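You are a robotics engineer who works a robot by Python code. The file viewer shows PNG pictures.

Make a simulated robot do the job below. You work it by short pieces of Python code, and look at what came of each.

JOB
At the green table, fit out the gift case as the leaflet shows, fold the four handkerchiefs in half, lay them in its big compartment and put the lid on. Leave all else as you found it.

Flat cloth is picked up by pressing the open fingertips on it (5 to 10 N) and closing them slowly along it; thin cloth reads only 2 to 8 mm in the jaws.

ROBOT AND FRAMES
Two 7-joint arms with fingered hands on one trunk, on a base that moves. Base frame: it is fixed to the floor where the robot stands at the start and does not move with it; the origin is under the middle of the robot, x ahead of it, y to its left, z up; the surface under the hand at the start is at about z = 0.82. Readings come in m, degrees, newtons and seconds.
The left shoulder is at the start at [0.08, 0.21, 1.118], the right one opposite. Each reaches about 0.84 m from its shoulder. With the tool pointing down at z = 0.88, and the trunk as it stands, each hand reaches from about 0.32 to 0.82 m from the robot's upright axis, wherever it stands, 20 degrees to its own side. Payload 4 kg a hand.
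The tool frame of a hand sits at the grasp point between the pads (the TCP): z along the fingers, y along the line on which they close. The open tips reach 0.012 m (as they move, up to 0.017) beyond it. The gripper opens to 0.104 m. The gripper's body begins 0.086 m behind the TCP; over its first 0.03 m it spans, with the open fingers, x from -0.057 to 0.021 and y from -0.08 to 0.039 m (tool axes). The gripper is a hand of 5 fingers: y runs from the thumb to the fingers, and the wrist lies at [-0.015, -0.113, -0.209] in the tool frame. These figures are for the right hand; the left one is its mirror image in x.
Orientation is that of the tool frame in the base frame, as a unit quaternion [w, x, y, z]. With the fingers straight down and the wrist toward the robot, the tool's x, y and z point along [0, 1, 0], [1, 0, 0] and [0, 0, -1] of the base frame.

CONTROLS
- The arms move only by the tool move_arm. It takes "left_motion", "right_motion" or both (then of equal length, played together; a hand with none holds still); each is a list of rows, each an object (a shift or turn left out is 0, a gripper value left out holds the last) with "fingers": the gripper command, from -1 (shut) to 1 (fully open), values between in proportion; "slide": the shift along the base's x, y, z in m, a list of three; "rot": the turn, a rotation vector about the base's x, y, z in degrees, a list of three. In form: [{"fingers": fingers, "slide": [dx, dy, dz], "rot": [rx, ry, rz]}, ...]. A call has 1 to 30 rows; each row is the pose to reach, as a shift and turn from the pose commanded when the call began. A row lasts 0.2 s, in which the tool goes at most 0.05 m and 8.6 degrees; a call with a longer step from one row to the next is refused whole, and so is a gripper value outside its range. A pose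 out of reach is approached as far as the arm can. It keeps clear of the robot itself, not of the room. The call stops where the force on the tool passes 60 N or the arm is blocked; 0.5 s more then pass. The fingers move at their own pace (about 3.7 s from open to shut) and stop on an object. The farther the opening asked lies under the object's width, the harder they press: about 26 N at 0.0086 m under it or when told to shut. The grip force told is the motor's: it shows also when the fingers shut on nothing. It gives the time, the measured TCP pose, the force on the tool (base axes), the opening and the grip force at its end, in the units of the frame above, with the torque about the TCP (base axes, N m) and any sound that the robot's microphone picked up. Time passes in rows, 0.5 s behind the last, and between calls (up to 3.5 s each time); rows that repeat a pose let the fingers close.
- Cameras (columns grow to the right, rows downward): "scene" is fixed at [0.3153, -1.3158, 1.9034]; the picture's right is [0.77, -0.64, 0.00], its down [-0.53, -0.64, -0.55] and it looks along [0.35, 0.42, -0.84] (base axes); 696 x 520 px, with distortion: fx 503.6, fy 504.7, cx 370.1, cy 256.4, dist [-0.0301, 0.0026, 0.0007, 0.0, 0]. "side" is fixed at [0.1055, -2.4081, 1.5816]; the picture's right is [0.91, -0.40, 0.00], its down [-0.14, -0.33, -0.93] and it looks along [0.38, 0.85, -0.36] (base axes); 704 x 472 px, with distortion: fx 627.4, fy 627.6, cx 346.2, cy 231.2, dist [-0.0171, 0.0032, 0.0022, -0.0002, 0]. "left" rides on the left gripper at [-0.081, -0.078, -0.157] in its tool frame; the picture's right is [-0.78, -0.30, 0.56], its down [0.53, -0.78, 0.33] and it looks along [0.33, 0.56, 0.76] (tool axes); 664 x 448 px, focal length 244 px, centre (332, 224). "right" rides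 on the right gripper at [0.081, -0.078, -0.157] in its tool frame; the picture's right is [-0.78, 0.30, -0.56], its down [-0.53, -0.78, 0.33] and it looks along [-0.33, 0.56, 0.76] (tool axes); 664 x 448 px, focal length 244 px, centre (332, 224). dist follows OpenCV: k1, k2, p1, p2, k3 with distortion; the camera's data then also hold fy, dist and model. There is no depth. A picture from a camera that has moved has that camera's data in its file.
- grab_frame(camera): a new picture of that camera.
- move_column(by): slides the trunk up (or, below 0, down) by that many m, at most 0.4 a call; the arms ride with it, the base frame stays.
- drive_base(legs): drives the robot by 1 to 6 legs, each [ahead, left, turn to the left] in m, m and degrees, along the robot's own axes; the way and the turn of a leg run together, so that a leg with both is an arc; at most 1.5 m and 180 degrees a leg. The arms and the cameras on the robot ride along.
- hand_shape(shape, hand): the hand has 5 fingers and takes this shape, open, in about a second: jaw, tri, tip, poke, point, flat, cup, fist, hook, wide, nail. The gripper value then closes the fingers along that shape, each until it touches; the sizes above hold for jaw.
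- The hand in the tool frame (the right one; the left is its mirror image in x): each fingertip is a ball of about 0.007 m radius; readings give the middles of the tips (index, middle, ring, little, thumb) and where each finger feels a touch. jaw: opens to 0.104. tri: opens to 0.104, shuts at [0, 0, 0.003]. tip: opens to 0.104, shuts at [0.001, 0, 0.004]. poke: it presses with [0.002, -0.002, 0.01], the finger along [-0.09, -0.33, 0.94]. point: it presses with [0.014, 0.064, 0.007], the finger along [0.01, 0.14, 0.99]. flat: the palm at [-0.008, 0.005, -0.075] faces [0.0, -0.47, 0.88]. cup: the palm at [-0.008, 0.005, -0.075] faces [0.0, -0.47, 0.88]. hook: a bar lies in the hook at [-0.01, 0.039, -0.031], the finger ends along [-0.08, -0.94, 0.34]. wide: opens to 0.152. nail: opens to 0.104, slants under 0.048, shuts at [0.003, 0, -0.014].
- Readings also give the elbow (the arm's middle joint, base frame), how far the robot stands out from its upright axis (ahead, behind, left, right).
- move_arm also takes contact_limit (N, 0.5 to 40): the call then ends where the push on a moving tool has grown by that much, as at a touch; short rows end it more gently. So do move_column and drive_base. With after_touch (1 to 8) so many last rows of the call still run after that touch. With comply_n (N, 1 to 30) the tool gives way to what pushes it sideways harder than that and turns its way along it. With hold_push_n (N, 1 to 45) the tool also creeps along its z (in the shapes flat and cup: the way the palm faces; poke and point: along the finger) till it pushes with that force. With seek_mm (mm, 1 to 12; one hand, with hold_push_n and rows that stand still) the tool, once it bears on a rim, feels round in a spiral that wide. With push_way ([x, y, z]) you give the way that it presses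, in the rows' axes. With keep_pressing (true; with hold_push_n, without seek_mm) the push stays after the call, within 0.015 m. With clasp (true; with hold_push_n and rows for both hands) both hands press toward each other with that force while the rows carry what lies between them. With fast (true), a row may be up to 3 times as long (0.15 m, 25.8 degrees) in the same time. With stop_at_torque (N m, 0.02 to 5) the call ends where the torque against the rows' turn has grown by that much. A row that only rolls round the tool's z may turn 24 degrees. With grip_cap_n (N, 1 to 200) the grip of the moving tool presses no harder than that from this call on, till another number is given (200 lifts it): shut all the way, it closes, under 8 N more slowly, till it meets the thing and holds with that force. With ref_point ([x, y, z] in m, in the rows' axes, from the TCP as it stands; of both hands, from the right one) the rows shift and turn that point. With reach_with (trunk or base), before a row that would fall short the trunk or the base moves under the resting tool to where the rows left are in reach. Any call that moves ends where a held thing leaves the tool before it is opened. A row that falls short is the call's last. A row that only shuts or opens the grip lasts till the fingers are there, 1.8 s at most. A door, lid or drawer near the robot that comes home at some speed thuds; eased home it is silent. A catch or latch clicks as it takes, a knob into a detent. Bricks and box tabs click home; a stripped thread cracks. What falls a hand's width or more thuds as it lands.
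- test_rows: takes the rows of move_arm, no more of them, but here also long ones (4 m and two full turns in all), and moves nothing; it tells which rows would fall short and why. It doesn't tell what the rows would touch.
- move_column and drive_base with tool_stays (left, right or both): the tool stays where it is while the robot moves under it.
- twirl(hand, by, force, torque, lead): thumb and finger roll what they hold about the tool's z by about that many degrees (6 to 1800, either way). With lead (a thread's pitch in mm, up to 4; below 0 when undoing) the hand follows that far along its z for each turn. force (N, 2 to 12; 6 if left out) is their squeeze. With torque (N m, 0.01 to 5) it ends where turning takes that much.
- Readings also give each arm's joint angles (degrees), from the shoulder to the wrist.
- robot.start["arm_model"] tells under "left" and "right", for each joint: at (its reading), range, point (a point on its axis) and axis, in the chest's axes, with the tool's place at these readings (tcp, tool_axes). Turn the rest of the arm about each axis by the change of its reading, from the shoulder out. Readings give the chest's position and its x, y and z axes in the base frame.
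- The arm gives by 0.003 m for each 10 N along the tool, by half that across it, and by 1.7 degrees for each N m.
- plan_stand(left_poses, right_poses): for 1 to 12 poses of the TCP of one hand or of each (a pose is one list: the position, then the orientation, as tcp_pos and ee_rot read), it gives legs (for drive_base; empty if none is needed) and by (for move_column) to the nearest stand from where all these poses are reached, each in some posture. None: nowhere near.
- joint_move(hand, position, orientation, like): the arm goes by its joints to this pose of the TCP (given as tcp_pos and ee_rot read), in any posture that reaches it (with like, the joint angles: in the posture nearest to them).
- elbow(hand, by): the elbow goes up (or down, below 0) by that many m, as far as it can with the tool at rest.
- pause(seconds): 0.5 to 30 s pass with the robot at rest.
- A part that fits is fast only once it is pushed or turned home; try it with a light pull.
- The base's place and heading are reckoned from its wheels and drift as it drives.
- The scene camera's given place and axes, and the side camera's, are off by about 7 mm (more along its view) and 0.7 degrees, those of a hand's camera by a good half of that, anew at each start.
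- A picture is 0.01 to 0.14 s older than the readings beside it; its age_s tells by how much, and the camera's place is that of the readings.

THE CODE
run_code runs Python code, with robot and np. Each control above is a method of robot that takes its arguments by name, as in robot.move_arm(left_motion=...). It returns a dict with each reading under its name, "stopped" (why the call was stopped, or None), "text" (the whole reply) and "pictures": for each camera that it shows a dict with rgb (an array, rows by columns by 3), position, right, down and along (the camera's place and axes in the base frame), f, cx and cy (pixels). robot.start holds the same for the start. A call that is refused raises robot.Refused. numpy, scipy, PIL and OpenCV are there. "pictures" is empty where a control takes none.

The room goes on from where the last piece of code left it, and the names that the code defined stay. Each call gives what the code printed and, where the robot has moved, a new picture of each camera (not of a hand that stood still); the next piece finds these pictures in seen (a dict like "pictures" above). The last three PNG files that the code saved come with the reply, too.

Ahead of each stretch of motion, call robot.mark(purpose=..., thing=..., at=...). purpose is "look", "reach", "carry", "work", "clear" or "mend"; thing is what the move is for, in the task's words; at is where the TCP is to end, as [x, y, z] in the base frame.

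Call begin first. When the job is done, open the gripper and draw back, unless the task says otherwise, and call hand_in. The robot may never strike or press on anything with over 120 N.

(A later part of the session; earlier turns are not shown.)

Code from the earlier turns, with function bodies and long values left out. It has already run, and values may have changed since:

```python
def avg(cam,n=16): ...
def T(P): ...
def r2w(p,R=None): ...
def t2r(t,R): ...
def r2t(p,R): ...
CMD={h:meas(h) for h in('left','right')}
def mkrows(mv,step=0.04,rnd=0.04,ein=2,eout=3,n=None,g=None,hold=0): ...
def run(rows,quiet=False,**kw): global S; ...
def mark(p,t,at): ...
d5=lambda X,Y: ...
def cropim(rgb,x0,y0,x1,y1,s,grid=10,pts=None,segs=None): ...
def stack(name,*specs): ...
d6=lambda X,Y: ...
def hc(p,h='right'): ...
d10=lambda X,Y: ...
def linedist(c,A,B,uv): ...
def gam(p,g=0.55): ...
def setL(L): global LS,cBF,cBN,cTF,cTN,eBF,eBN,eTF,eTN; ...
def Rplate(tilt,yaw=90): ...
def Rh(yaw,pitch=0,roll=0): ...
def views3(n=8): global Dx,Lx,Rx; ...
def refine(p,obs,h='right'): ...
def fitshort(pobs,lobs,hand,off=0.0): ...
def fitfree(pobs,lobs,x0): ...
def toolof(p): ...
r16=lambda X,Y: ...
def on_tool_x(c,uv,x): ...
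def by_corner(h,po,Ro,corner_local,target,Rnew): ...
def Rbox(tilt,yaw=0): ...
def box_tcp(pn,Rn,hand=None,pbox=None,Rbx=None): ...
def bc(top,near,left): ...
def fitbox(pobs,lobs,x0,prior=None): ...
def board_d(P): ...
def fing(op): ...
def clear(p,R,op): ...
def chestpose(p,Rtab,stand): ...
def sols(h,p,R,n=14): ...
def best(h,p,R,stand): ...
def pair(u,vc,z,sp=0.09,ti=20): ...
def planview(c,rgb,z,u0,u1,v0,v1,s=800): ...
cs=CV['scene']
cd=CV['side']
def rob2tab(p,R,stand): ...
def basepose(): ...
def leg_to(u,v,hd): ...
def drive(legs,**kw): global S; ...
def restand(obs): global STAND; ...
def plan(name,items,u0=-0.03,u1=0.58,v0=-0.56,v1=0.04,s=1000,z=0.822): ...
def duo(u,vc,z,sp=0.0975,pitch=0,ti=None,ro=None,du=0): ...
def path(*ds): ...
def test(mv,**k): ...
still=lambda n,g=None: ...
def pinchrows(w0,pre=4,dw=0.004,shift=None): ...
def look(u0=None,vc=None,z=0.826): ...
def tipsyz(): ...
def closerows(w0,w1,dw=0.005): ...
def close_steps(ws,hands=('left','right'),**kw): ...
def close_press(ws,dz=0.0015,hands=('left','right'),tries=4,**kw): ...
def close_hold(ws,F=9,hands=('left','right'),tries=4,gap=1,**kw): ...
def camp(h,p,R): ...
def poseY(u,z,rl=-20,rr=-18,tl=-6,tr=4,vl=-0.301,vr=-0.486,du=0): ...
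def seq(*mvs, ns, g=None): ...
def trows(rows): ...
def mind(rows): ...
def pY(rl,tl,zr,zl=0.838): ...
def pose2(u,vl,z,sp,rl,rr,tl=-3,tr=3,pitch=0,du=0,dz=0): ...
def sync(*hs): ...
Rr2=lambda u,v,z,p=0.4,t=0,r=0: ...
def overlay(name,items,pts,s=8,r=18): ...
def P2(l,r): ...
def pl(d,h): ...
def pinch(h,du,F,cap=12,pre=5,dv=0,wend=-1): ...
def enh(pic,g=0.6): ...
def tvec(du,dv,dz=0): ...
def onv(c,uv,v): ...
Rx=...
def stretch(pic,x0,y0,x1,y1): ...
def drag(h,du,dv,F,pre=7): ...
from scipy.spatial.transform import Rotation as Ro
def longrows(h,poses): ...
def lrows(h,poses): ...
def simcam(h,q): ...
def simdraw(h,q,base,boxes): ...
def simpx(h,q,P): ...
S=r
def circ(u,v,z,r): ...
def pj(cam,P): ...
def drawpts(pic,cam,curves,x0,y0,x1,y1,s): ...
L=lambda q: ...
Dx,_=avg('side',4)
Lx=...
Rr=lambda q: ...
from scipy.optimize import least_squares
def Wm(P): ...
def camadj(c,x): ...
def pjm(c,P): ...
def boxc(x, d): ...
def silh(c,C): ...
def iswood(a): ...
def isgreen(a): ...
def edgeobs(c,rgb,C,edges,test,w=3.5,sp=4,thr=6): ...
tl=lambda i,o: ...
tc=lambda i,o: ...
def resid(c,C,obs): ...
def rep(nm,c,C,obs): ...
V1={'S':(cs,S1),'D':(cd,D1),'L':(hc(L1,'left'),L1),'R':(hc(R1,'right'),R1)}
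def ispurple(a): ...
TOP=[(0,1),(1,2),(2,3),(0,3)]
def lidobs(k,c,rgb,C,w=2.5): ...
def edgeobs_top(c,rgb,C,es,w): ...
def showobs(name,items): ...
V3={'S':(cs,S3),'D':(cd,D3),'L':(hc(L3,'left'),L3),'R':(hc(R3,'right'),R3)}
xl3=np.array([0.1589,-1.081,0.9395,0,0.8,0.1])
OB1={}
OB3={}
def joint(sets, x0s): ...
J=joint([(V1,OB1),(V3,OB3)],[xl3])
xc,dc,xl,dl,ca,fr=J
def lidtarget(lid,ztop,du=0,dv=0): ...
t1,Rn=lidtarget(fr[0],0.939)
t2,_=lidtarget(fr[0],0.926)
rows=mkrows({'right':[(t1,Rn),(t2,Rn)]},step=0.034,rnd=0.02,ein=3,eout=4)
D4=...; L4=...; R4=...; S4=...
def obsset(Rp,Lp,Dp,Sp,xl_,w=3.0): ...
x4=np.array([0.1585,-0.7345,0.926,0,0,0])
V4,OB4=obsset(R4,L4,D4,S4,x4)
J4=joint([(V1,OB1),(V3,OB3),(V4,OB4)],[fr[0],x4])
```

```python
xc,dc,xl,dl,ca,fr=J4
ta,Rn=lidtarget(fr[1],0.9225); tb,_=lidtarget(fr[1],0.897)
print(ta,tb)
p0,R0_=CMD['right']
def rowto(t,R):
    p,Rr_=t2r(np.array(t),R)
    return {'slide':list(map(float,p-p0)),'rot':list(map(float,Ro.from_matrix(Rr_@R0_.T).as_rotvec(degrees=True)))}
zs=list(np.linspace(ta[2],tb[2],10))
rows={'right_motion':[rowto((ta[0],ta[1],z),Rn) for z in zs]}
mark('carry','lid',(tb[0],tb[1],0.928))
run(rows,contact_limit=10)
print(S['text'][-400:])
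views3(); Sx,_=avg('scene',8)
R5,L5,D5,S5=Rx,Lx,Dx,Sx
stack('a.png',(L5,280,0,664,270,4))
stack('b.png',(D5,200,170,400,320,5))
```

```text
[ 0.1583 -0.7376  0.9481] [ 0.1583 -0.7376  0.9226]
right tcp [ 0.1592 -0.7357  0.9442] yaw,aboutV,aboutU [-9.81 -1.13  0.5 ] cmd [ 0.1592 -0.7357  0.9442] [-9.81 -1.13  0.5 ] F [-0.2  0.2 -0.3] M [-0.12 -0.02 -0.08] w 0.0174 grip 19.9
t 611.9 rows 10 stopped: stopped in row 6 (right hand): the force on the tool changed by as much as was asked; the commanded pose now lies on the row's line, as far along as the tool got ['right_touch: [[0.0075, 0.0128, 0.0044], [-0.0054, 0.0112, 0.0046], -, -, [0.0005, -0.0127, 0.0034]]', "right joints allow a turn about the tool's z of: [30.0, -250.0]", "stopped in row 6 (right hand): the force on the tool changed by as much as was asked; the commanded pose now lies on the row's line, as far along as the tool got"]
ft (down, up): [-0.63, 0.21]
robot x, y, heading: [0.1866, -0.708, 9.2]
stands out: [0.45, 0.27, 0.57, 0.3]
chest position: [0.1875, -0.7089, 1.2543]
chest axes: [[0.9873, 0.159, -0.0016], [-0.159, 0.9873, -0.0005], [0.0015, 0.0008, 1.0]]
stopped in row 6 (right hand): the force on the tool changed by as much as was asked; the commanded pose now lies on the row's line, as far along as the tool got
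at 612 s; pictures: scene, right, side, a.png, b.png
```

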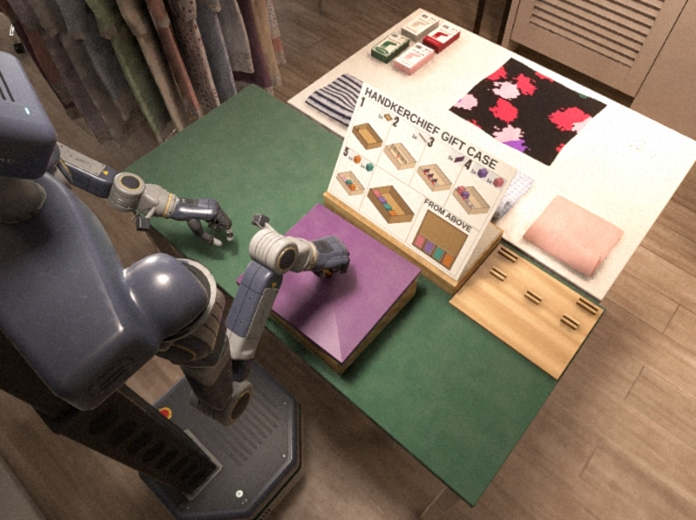

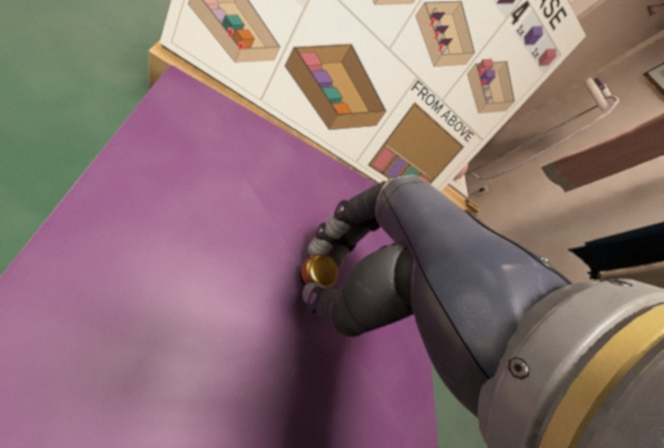

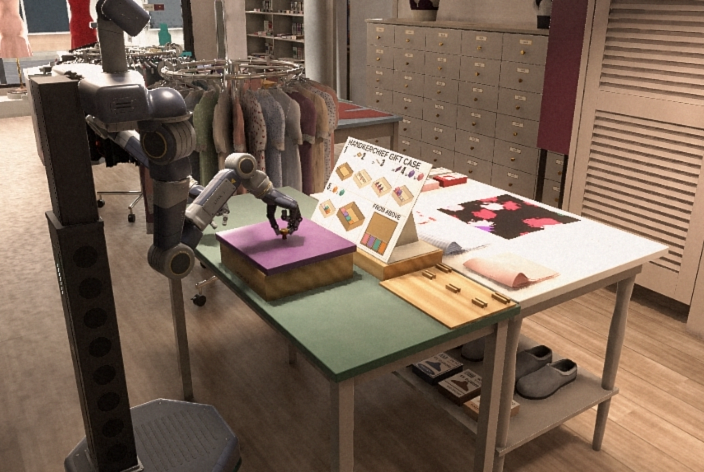

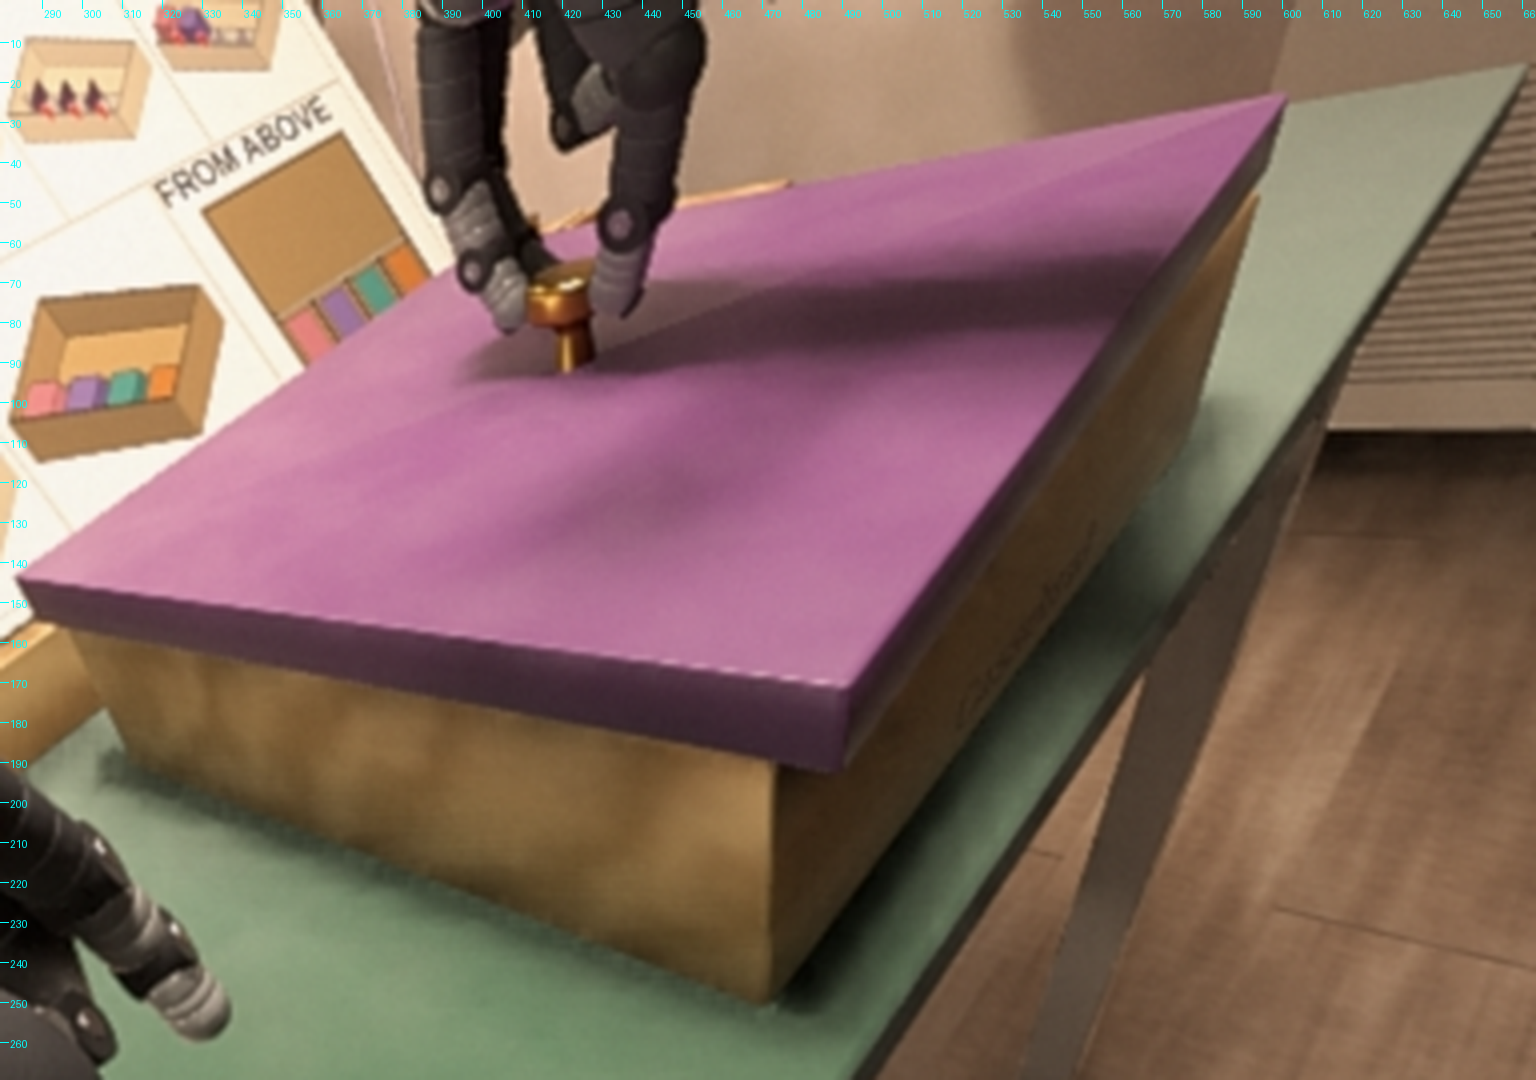

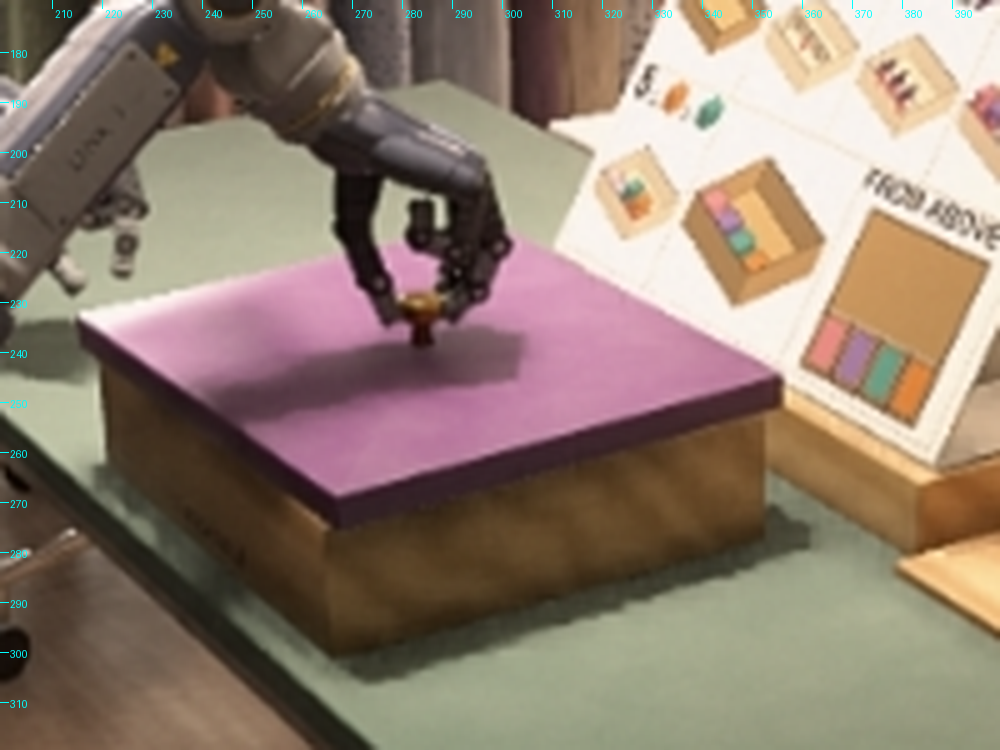

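```python
print(S['right_fingertips'],S['right_joint angles'],T(r2w(S['right_elbow'])))
def fitlid(Rp,Lp,Dp,Sp,x0,its=(6,3,2.5),verbose=True):
    x=np.array(x0,float)
    for w in its:
        V,OB=obsset(Rp,Lp,Dp,Sp,x,w=w)
        cc={k:camadj(V[k][0],ca[k]) for k in V}
        f=lambda y:np.concatenate([resid(cc[k],boxc(y,dl),OB[k][0])*(0.5 if k=='R' else 1) for k in V])
        x=least_squares(f,x,x_scale=[1e-3]*3+[0.1]*3,loss='soft_l1',f_scale=0.5).x
    if verbose:
        for k in V:
            rep(k+' lid',cc[k],boxc(x,dl),OB[k][0])
            if OB[k][1]: rep(k+' case',cc[k],boxc(xc,dc),OB[k][1])
    print('lid',np.round(x,4),'offset mm',np.round((x[:2]-xc[:2])*1e3,1),'yaw',round(x[5]-xc[5],2))
    return x
x5=fitlid(R5,L5,D5,S5,[0.159,-0.736,0.918,0,0,3])
stack('a.png',(R4,290,200,390,320,7),(R5,290,200,390,320,7))
```

```text
[[0.0095, 0.0146, 0.0043], [-0.0079, 0.0159, 0.0039], [-0.0248, -0.0035, -0.0652], [-0.0374, -0.0065, -0.071], [0.0001, -0.0185, 0.0025]] [54.0, -0.9, -65.9, 127.5, -13.7, -90.7, 17.3] [-0.1839 -0.7779  0.955 ]
S lid {(0, 1): (12, 0.18), (1, 2): (30, -0.1), (2, 3): (30, -0.06), (0, 3): (21, 0.18)}
S case {(6, 7): (27, 0.13), (2, 6): (6, 0.24), (4, 7): (22, -0.14)}
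D lid {(0, 1): (9, 0.15), (1, 2): (15, -0.17), (6, 7): (21, -0.18), (4, 7): (11, -0.38), (2, 3): (22, 0.13), (0, 3): (13, 0.18)}
D case {(6, 7): (3, 0.66), (2, 6): (1, 0.05), (0, 4): (10, 0.01), (4, 7): (12, 0.05)}
L lid {(1, 2): (31, 0.0), (2, 3): (35, 0.06), (1, 5): (2, -0.61), (4, 5): (46, -0.42), (4, 7): (1, 0.16), (3, 7): (7, -0.33), (0, 1): (52, 0.18), (0, 3): (40, -0.06)}
L case {(1, 5): (3, 0.24), (4, 5): (39, -0.06), (4, 7): (37, -0.04), (3, 7): (9, -0.3)}
R lid {(0, 1): (66, -0.04), (1, 2): (46, -0.55), (2, 3): (21, -0.98)}
lid [ 0.1594 -0.7358  0.9186  0.095   0.1259  2.4565] offset mm [1.1 0.2] yaw 2.49
at 612 s; pictures: a.png
```

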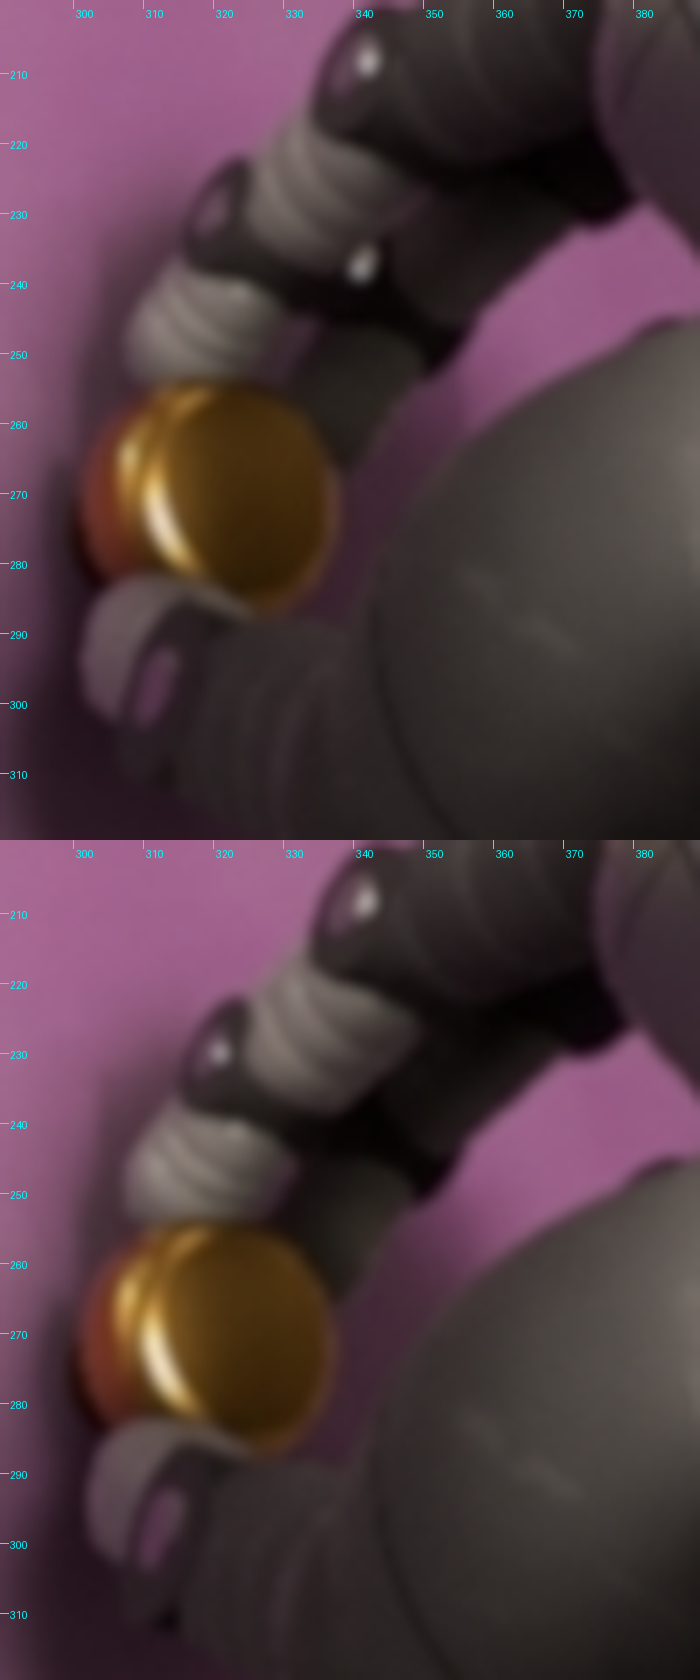

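```python
ta,Rn=lidtarget(x5,0.9225)
p0,R0_=CMD['right']; t0,Rt0=r2t(p0,R0_)
from scipy.spatial.transform import Slerp
sl=Slerp([0,1],Ro.from_matrix([Rt0,Rn]))
fs=[(0.7,0.0),(1,0.12),(1,0.38),(1,0.68),(1,0.9),(1,1)]
rows={'right_motion':[rowto((t0[0]+(ta[0]-t0[0])*b,t0[1]+(ta[1]-t0[1])*b,t0[2]+(ta[2]-t0[2])*a),sl(b).as_matrix()) for a,b in fs]}
print(rows['right_motion'][-1])
mark('mend','lid',ta)
run(rows)
print(S['right_fingertips'],S['right_joint angles'],T(r2w(S['right_elbow'])))
views3(); Sx,_=avg('scene',8)
R6,L6,D6,S6=Rx,Lx,Dx,Sx
x6=fitlid(R6,L6,D6,S6,[0.1583,-0.736,0.9225,0,0,0])
stack('a.png',(L6,280,0,664,270,4))
```

```text
{'slide': [-0.0011418505756131125, -0.0002915403515491022, 0.003868524558495623], 'rot': [-0.07463365117731484, -0.13893621525266597, -2.493688371577996]}
right tcp [ 0.1571 -0.7358  0.9472] yaw,aboutV,aboutU [-11.91  -0.88   0.43] cmd [ 0.1581 -0.7358  0.9481] [-12.3   -1.27   0.43] F [-1.5  0.8 -2.5] M [ 0.05 -0.08  0.  ] w 0.0175 grip 20.2
t 613.4 rows 6 stopped: None ['right_touch: [[0.0074, 0.0122, 0.0053], [-0.0057, 0.0119, 0.0051], -, -, [0.0007, -0.0131, 0.0033]]', "right joints allow a turn about the tool's z of: [30.0, -250.0]"]
[[0.0095, 0.0146, 0.0043], [-0.0079, 0.0159, 0.0039], [-0.0248, -0.0035, -0.0652], [-0.0374, -0.0065, -0.071], [0.001, -0.0178, 0.0028]] [52.9, 0.5, -66.7, 127.8, -15.0, -92.8, 20.8] [-0.1789 -0.7848  0.954 ]
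S lid {(0, 1): (15, 0.14), (1, 2): (30, -0.29), (2, 3): (30, -0.06), (0, 3): (18, 0.21)}
S case {(6, 7): (27, 0.16), (2, 6): (2, 0.16), (4, 7): (22, 0.4)}
D lid {(0, 1): (9, 0.06), (1, 2): (14, -0.08), (6, 7): (22, -0.09), (0, 4): (1, 0.17), (4, 7): (4, -1.38), (2, 3): (23, 0.14), (0, 3): (12, 0.22)}
D case {(6, 7): (7, 0.23), (2, 6): (5, 0.06), (0, 4): (11, -0.01), (4, 7): (10, 0.05)}
L lid {(1, 2): (30, -0.1), (2, 3): (47, 0.11), (1, 5): (2, -0.44), (4, 5): (38, -0.38), (4, 7): (1, -0.6), (3, 7): (6, -0.58), (0, 1): (46, 0.25), (0, 3): (52, 0.02)}
L case {(1, 5): (3, 0.39), (4, 5): (41, 0.03), (4, 7): (21, -0.24), (3, 7): (9, -0.51)}
R lid {(0, 1): (65, -0.04), (1, 2): (41, -0.48), (2, 3): (23, -1.06)}
lid [ 0.1574 -0.7353  0.9216  0.7052  0.5238 -2.4628] offset mm [-0.9  0.6] yaw -2.43
at 613 s; pictures: scene, right, side, a.png
```

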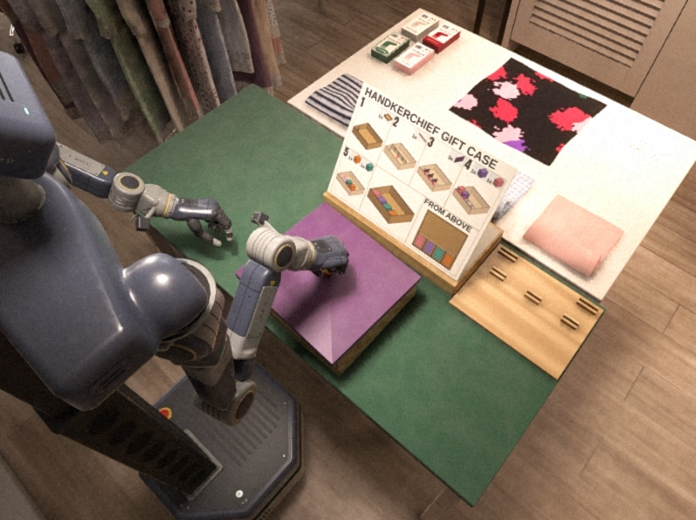

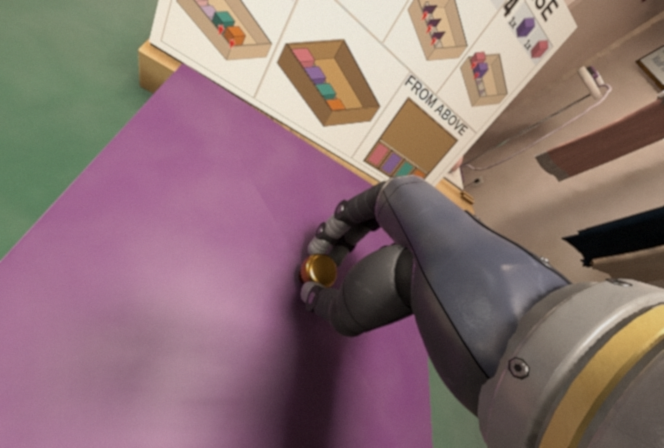

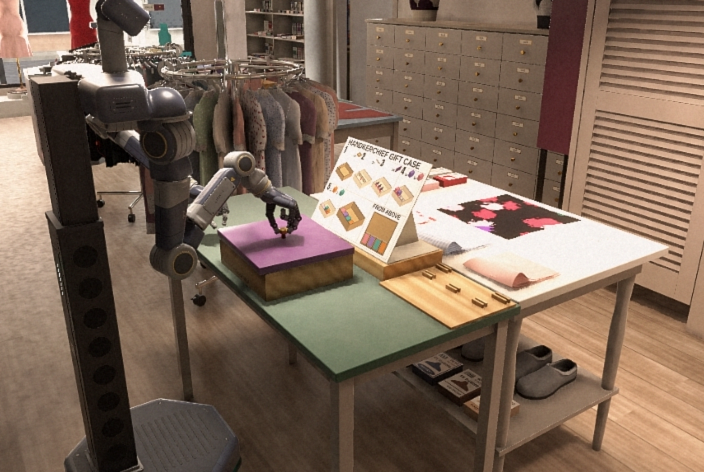

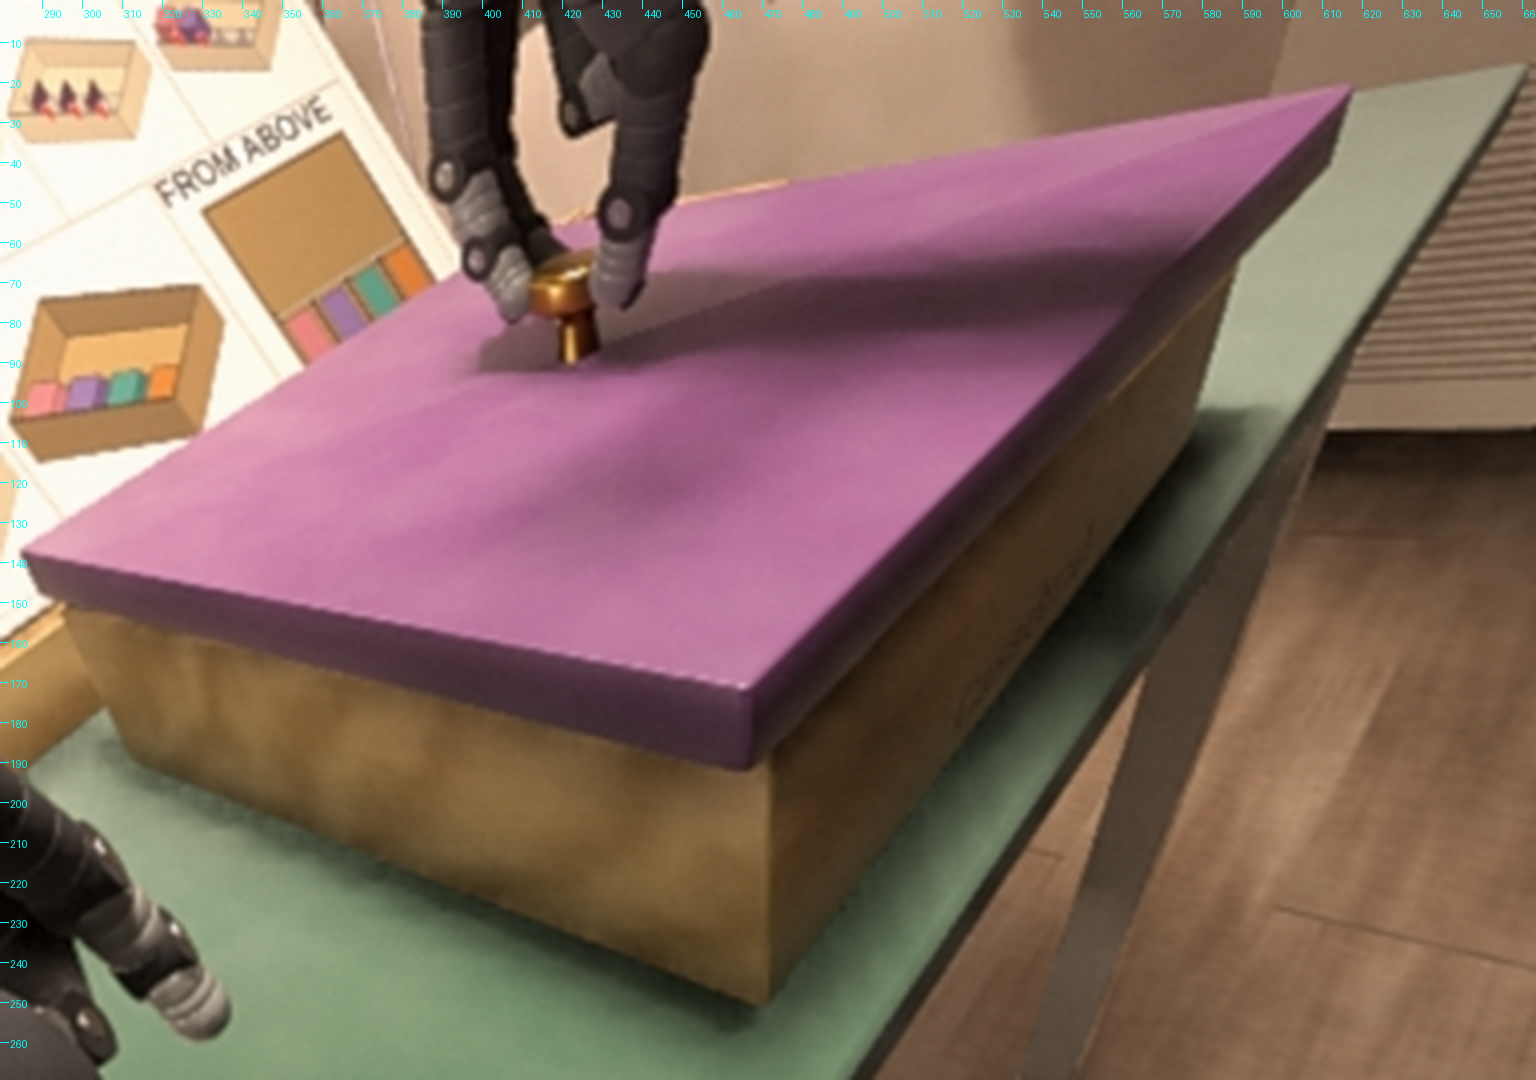

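```python
views3(); Sx,_=avg('scene',8)
x6b=fitlid(Rx,Lx,Dx,Sx,x6,its=(4,2.5),verbose=False)
for i in range(3):
    r=robot.grab_frame(camera='right'); print(r.get('time'),r['pictures']['right']['age_s'])
# in-hand yaw from the hand camera alone
def inhand(Rp,x0):
    c=camadj(hc(Rp,'right'),ca['R']); x=np.array(x0,float)
    o=lidobs('R',c,Rp['rgb'],boxc(x,dl),w=5)
    r=resid(c,boxc(x,dl),o); 
    rep('R',c,boxc(x,dl),o)
inhand(R6,x6); inhand(Rx,x6)
print(S['text'])
```

```text
lid [ 0.1573 -0.7353  0.9216  0.7047  0.5278 -2.4654] offset mm [-1.   0.6] yaw -2.43
None 0.045
None 0.045
None 0.045
R {(0, 1): (65, -0.04), (1, 2): (27, 0.68), (2, 3): (22, -1.05)}
R {(0, 1): (65, -0.02), (1, 2): (27, 0.67), (2, 3): (21, -1.08)}
time: 613.4
left_tcp_pos: [0.4813, -0.5584, 0.8979]
left_ee_rot: [0.22, 0.818, 0.528, -0.055]
left_contact_force: [-0.5, -1.7, -0.7]
left_ft_torque: [-0.26, -0.16, 0.2]
left_gripper_width: 0.0161
left_grip_force: 0.2
left_shape: tip
left_fingertips: [[-0.0011, 0.0157, 0.004], [0.0086, -0.0034, -0.0472], [0.0247, -0.0069, -0.0545], [0.0369, -0.0091, -0.0625], [-0.0006, -0.0159, 0.0038]]
left_joint angles: [84.1, 73.1, -144.6, 122.8, -34.6, -11.2, 103.3]
left_elbow: [0.203, -0.199, 1.183]
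right_tcp_pos: [0.6065, -0.8141, 0.9472]
right_ee_rot: [0.003, 0.726, 0.688, 0.008]
right_contact_force: [-1.6, 0.5, -2.5]
right_ft_torque: [0.06, -0.07, 0.0]
right_gripper_width: 0.0175
right_grip_force: 20.2
right_shape: tri
right_fingertips: [[0.0095, 0.0146, 0.0043], [-0.0079, 0.0159, 0.0039], [-0.0248, -0.0035, -0.0652], [-0.0374, -0.0065, -0.071], [0.001, -0.0178, 0.0028]]
right_touch: [[0.0074, 0.0122, 0.0053], [-0.0057, 0.0119, 0.0051], -, -, [0.0007, -0.0131, 0.0033]]
right_joint angles: [52.9, 0.5, -66.7, 127.8, -15.0, -92.8, 20.8]
right_elbow: [0.282, -0.914, 0.954]
right joints allow a turn about the tool's z of: [30.0, -250.0]
trunk travel left (down, up): [-0.63, 0.21]
robot x, y, heading: [0.1866, -0.708, 9.2]
stands out: [0.45, 0.27, 0.57, 0.3]
chest position: [0.1874, -0.7088, 1.2544]
chest axes: [[0.9873, 0.1591, -0.0015], [-0.1591, 0.9873, -0.0006], [0.0014, 0.0009, 1.0]]
at 613 s; pictures: none, as the robot has not moved
```

```python
def golid(x,ztop,fs,du=0,dv=0,**kw):
    global p0,R0_
    ta,Rn=lidtarget(x,ztop,du,dv)
    p0,R0_=CMD['right']; t0,Rt0=r2t(p0,R0_)
    sl=Slerp([0,1],Ro.from_matrix([Rt0,Rn]))
    rows={'right_motion':[rowto((t0[0]+(ta[0]-t0[0])*b,t0[1]+(ta[1]-t0[1])*b,t0[2]+(ta[2]-t0[2])*a),sl(b).as_matrix()) for a,b in fs]}
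    print(rows['right_motion'][-1])
    run(rows,**kw)
    print(S['right_fingertips'],S['right_joint angles'],T(r2w(S['right_elbow'])))
def seelid(x0,**kw):
    global Sx
    views3(); Sx,_=avg('scene',8)
    x=fitlid(Rx,Lx,Dx,Sx,x0,**kw)
    stack('a.png',(Lx,280,0,664,270,3),(Dx,200,190,400,310,5))
    return x
mark('mend','lid',(0.158,-0.737,0.949))
golid(x6,0.9225,[(0.5,0.06),(1,0.22),(1,0.45),(1,0.7),(1,0.88),(1,0.97),(1,1)])
x7=seelid([0.1583,-0.736,0.9225,0,0,0])
```

```text
{'slide': [0.0007558880155198455, -0.000174950536292795, 0.0009113973861810676], 'rot': [-0.616623487527256, -0.6255996171929044, 2.425607356342729]}
right tcp [ 0.1578 -0.7374  0.9475] yaw,aboutV,aboutU [-10.12  -1.95  -0.3 ] cmd [ 0.1588 -0.7361  0.949 ] [-9.86 -1.92 -0.17] F [ 1.1  1.8 -2.9] M [-0.18  0.17 -0.06] w 0.0175 grip 20.3
t 615.8 rows 7 stopped: None ['right_touch: [[0.0061, 0.0117, 0.0048], [-0.0054, 0.0121, 0.0049], -, -, [0.0004, -0.0129, 0.003]]', "right joints allow a turn about the tool's z of: [30.0, -250.0]"]
[[0.0095, 0.0146, 0.0043], [-0.0079, 0.0159, 0.0039], [-0.0248, -0.0035, -0.0652], [-0.0374, -0.0065, -0.071], [0.001, -0.0178, 0.0028]] [53.4, -1.7, -65.9, 128.2, -15.6, -90.6, 16.9] [-0.1866 -0.7755  0.955 ]
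S lid {(0, 1): (14, 0.34), (1, 2): (30, -0.19), (2, 3): (30, -0.37), (0, 3): (20, 0.09)}
S case {(6, 7): (27, 0.18), (2, 6): (4, 0.15), (4, 7): (21, 0.27)}
D lid {(0, 1): (9, 0.17), (1, 2): (14, -0.21), (6, 7): (19, 0.13), (4, 7): (6, -0.77), (2, 3): (23, -0.21), (0, 3): (12, 0.06)}
D case {(6, 7): (2, 0.65), (2, 6): (2, 0.05), (0, 4): (11, 0.0), (4, 7): (12, 0.03)}
L lid {(1, 2): (30, -0.24), (2, 3): (45, -0.01), (1, 5): (3, -0.43), (4, 5): (41, -0.4), (4, 7): (1, -0.1), (3, 7): (6, -0.23), (0, 1): (48, 0.22), (0, 3): (47, 0.07)}
L case {(1, 5): (3, 0.3), (4, 5): (41, 0.02), (4, 7): (24, -0.37), (3, 7): (10, -0.41)}
R lid {(0, 1): (65, -0.2), (1, 2): (56, 0.77), (2, 3): (22, -1.0)}
lid [ 0.1586 -0.7371  0.922  -0.0701 -0.4033 -1.0148] offset mm [ 0.3 -1.1] yaw -0.98
at 616 s; pictures: scene, side, a.png
```

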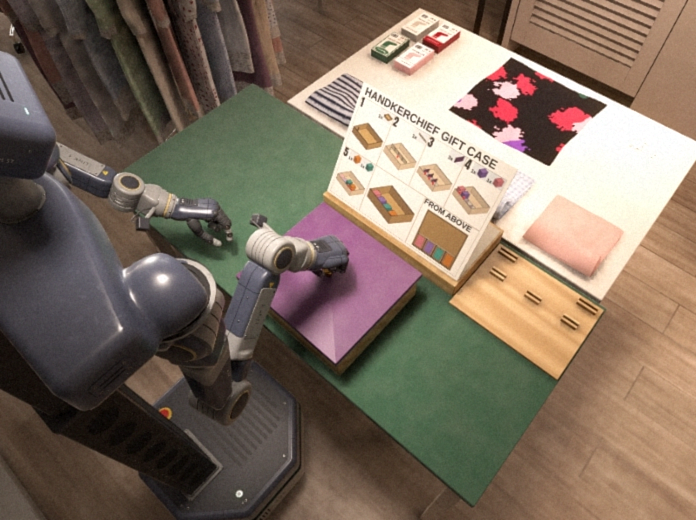

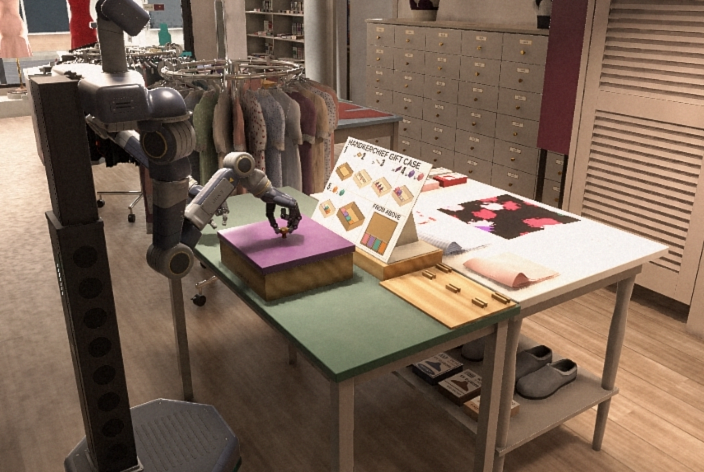

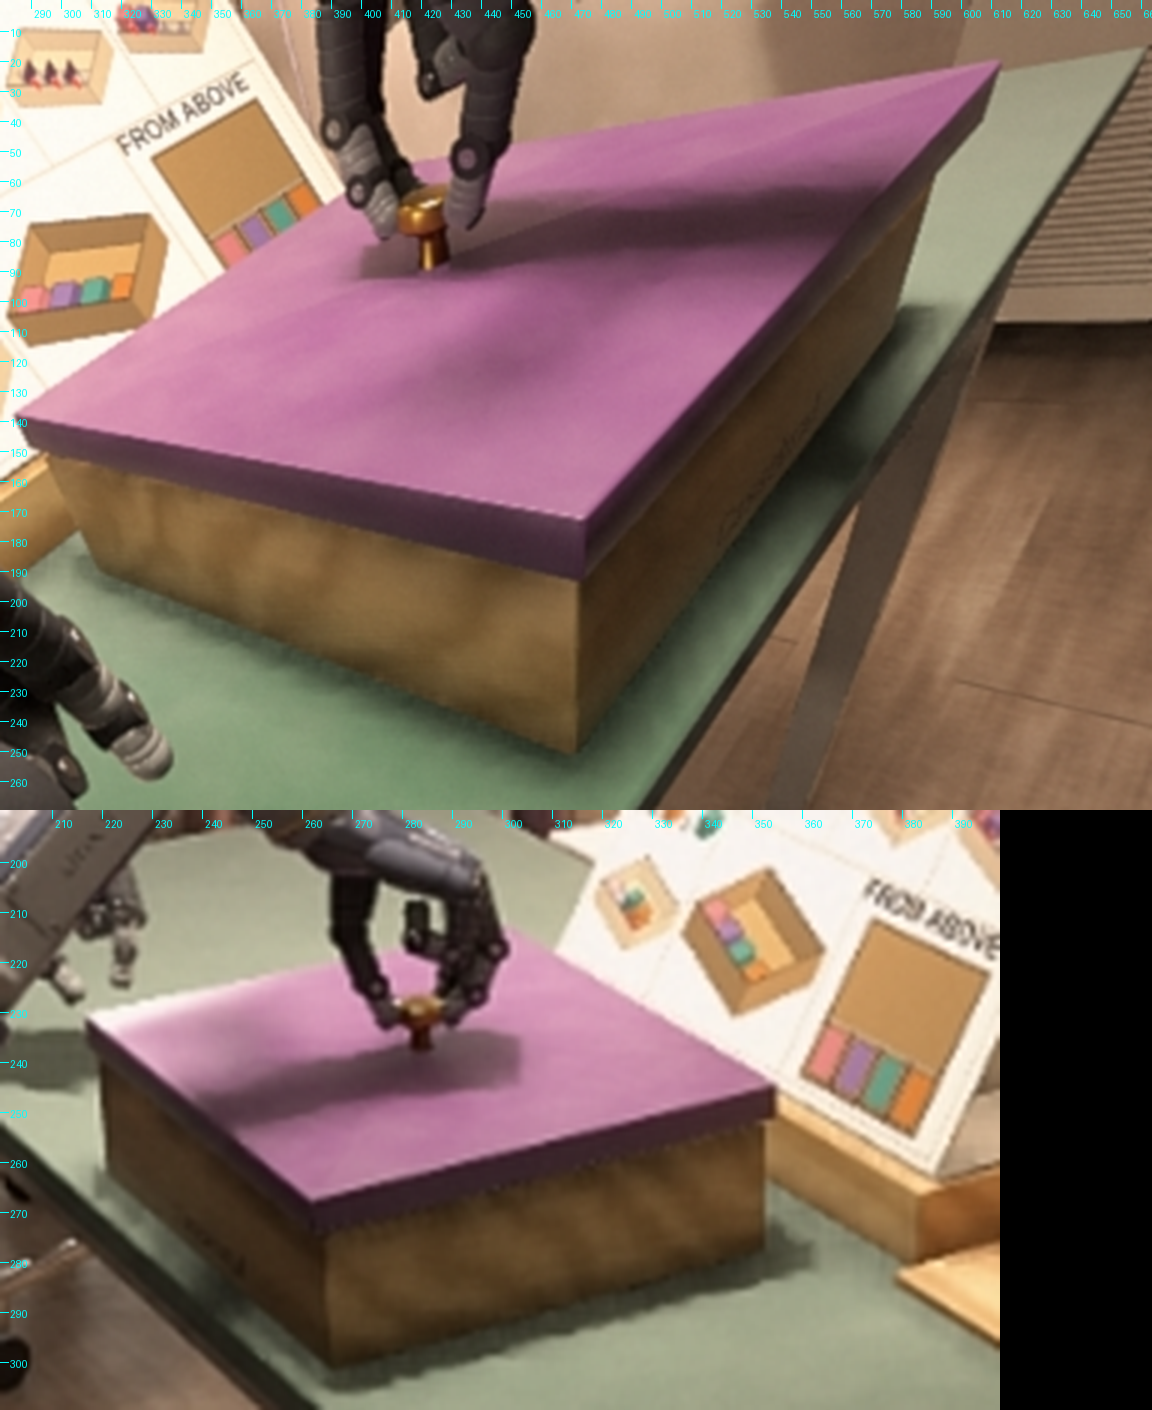

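```python
def lidpose(x,du,dv,z,rx,ry,rz=0):
    t,R=r2t(*CMD['right'])
    C=Ro.from_rotvec(np.radians([rx,ry,xc[5]+rz]))*Ro.from_rotvec(np.radians(x[3:6])).inv()
    return np.array([xc[0]+du,xc[1]+dv,z])+C.apply(t-x[:3]), C.as_matrix()@R
def lidrows(x,keys,**kw):
    global p0,R0_
    p0,R0_=CMD['right']
    rows={'right_motion':[rowto(*lidpose(x,*k)) for k in keys]}
    run(rows,**kw)
    print(S['right_fingertips'],S['right_joint angles'],T(r2w(S['right_elbow'])))
mark('carry','lid',(0.158,-0.737,0.928))
lidrows(x7,[(-0.0008,0.0004,0.9225,-0.15,-0.45,-0.8),(-0.002,0.002,0.9228,-0.3,-0.55,-0.45),(-0.003,0.0032,0.9228,-0.55,-0.75,-0.15),(-0.0033,0.0035,0.922,-0.9,-1.05,0.0),(-0.0033,0.0035,0.9205,-1.15,-1.25,0.05),(-0.0033,0.0035,0.919,-1.25,-1.35,0.05)])
x8=seelid([0.155,-0.733,0.919,-1.2,-1.3,0])
print(np.round(boxc(x8,dl)[4:],4))
```

```text
right tcp [ 0.1536 -0.7319  0.9445] yaw,aboutV,aboutU [-8.71 -2.67 -1.38] cmd [ 0.1547 -0.7309  0.9459] [-8.79 -3.04 -1.19] F [-0.5  1.  -2.5] M [-0.06  0.07 -0.11] w 0.0171 grip 19.3
t 617.3 rows 6 stopped: None ['right_touch: [[0.0069, 0.0119, 0.0048], [-0.0063, 0.0117, 0.0045], -, -, [0.0005, -0.0122, 0.0041]]', "right joints allow a turn about the tool's z of: [30.0, -250.0]"]
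[[0.0095, 0.0146, 0.0043], [-0.0079, 0.0159, 0.0039], [-0.0248, -0.0035, -0.0652], [-0.0374, -0.0065, -0.071], [0.0007, -0.0179, 0.0032]] [52.3, -6.2, -65.0, 128.6, -19.1, -87.6, 13.4] [-0.2009 -0.757   0.957 ]
S lid {(0, 1): (12, -0.06), (1, 2): (30, 0.09), (2, 3): (30, 0.04), (0, 3): (21, 0.09)}
S case {(6, 7): (27, 0.12), (2, 6): (7, 0.07), (4, 7): (22, 0.5)}
D lid {(0, 1): (7, 0.01), (1, 2): (15, 0.04), (6, 7): (16, 0.29), (4, 7): (6, -0.72), (2, 3): (23, -0.15), (0, 3): (12, 0.08)}
D case {(6, 7): (7, 0.52), (2, 6): (3, 0.04), (0, 4): (10, 0.01), (4, 7): (9, 0.23)}
L lid {(1, 2): (33, -0.05), (2, 3): (44, 0.02), (1, 5): (3, -0.65), (4, 5): (44, -0.45), (4, 7): (1, -1.06), (3, 7): (8, -0.17), (0, 1): (52, 0.21), (0, 3): (42, 0.03)}
L case {(1, 5): (3, 0.34), (4, 5): (41, -0.04), (4, 7): (17, -0.06), (3, 7): (8, -0.42)}
R lid {(0, 1): (65, 0.09), (1, 2): (41, -0.61), (2, 3): (20, -1.35)}
lid [ 0.1545 -0.732   0.9188 -1.0299 -1.1134  1.7284] offset mm [-3.8  3.9] yaw 1.77
[[ 0.0082 -0.5794  0.8931]
 [ 0.2921 -0.5708  0.8986]
 [ 0.3016 -0.8853  0.9043]
 [ 0.0176 -0.894   0.8989]]
at 617 s; pictures: scene, right, side, a.png
```

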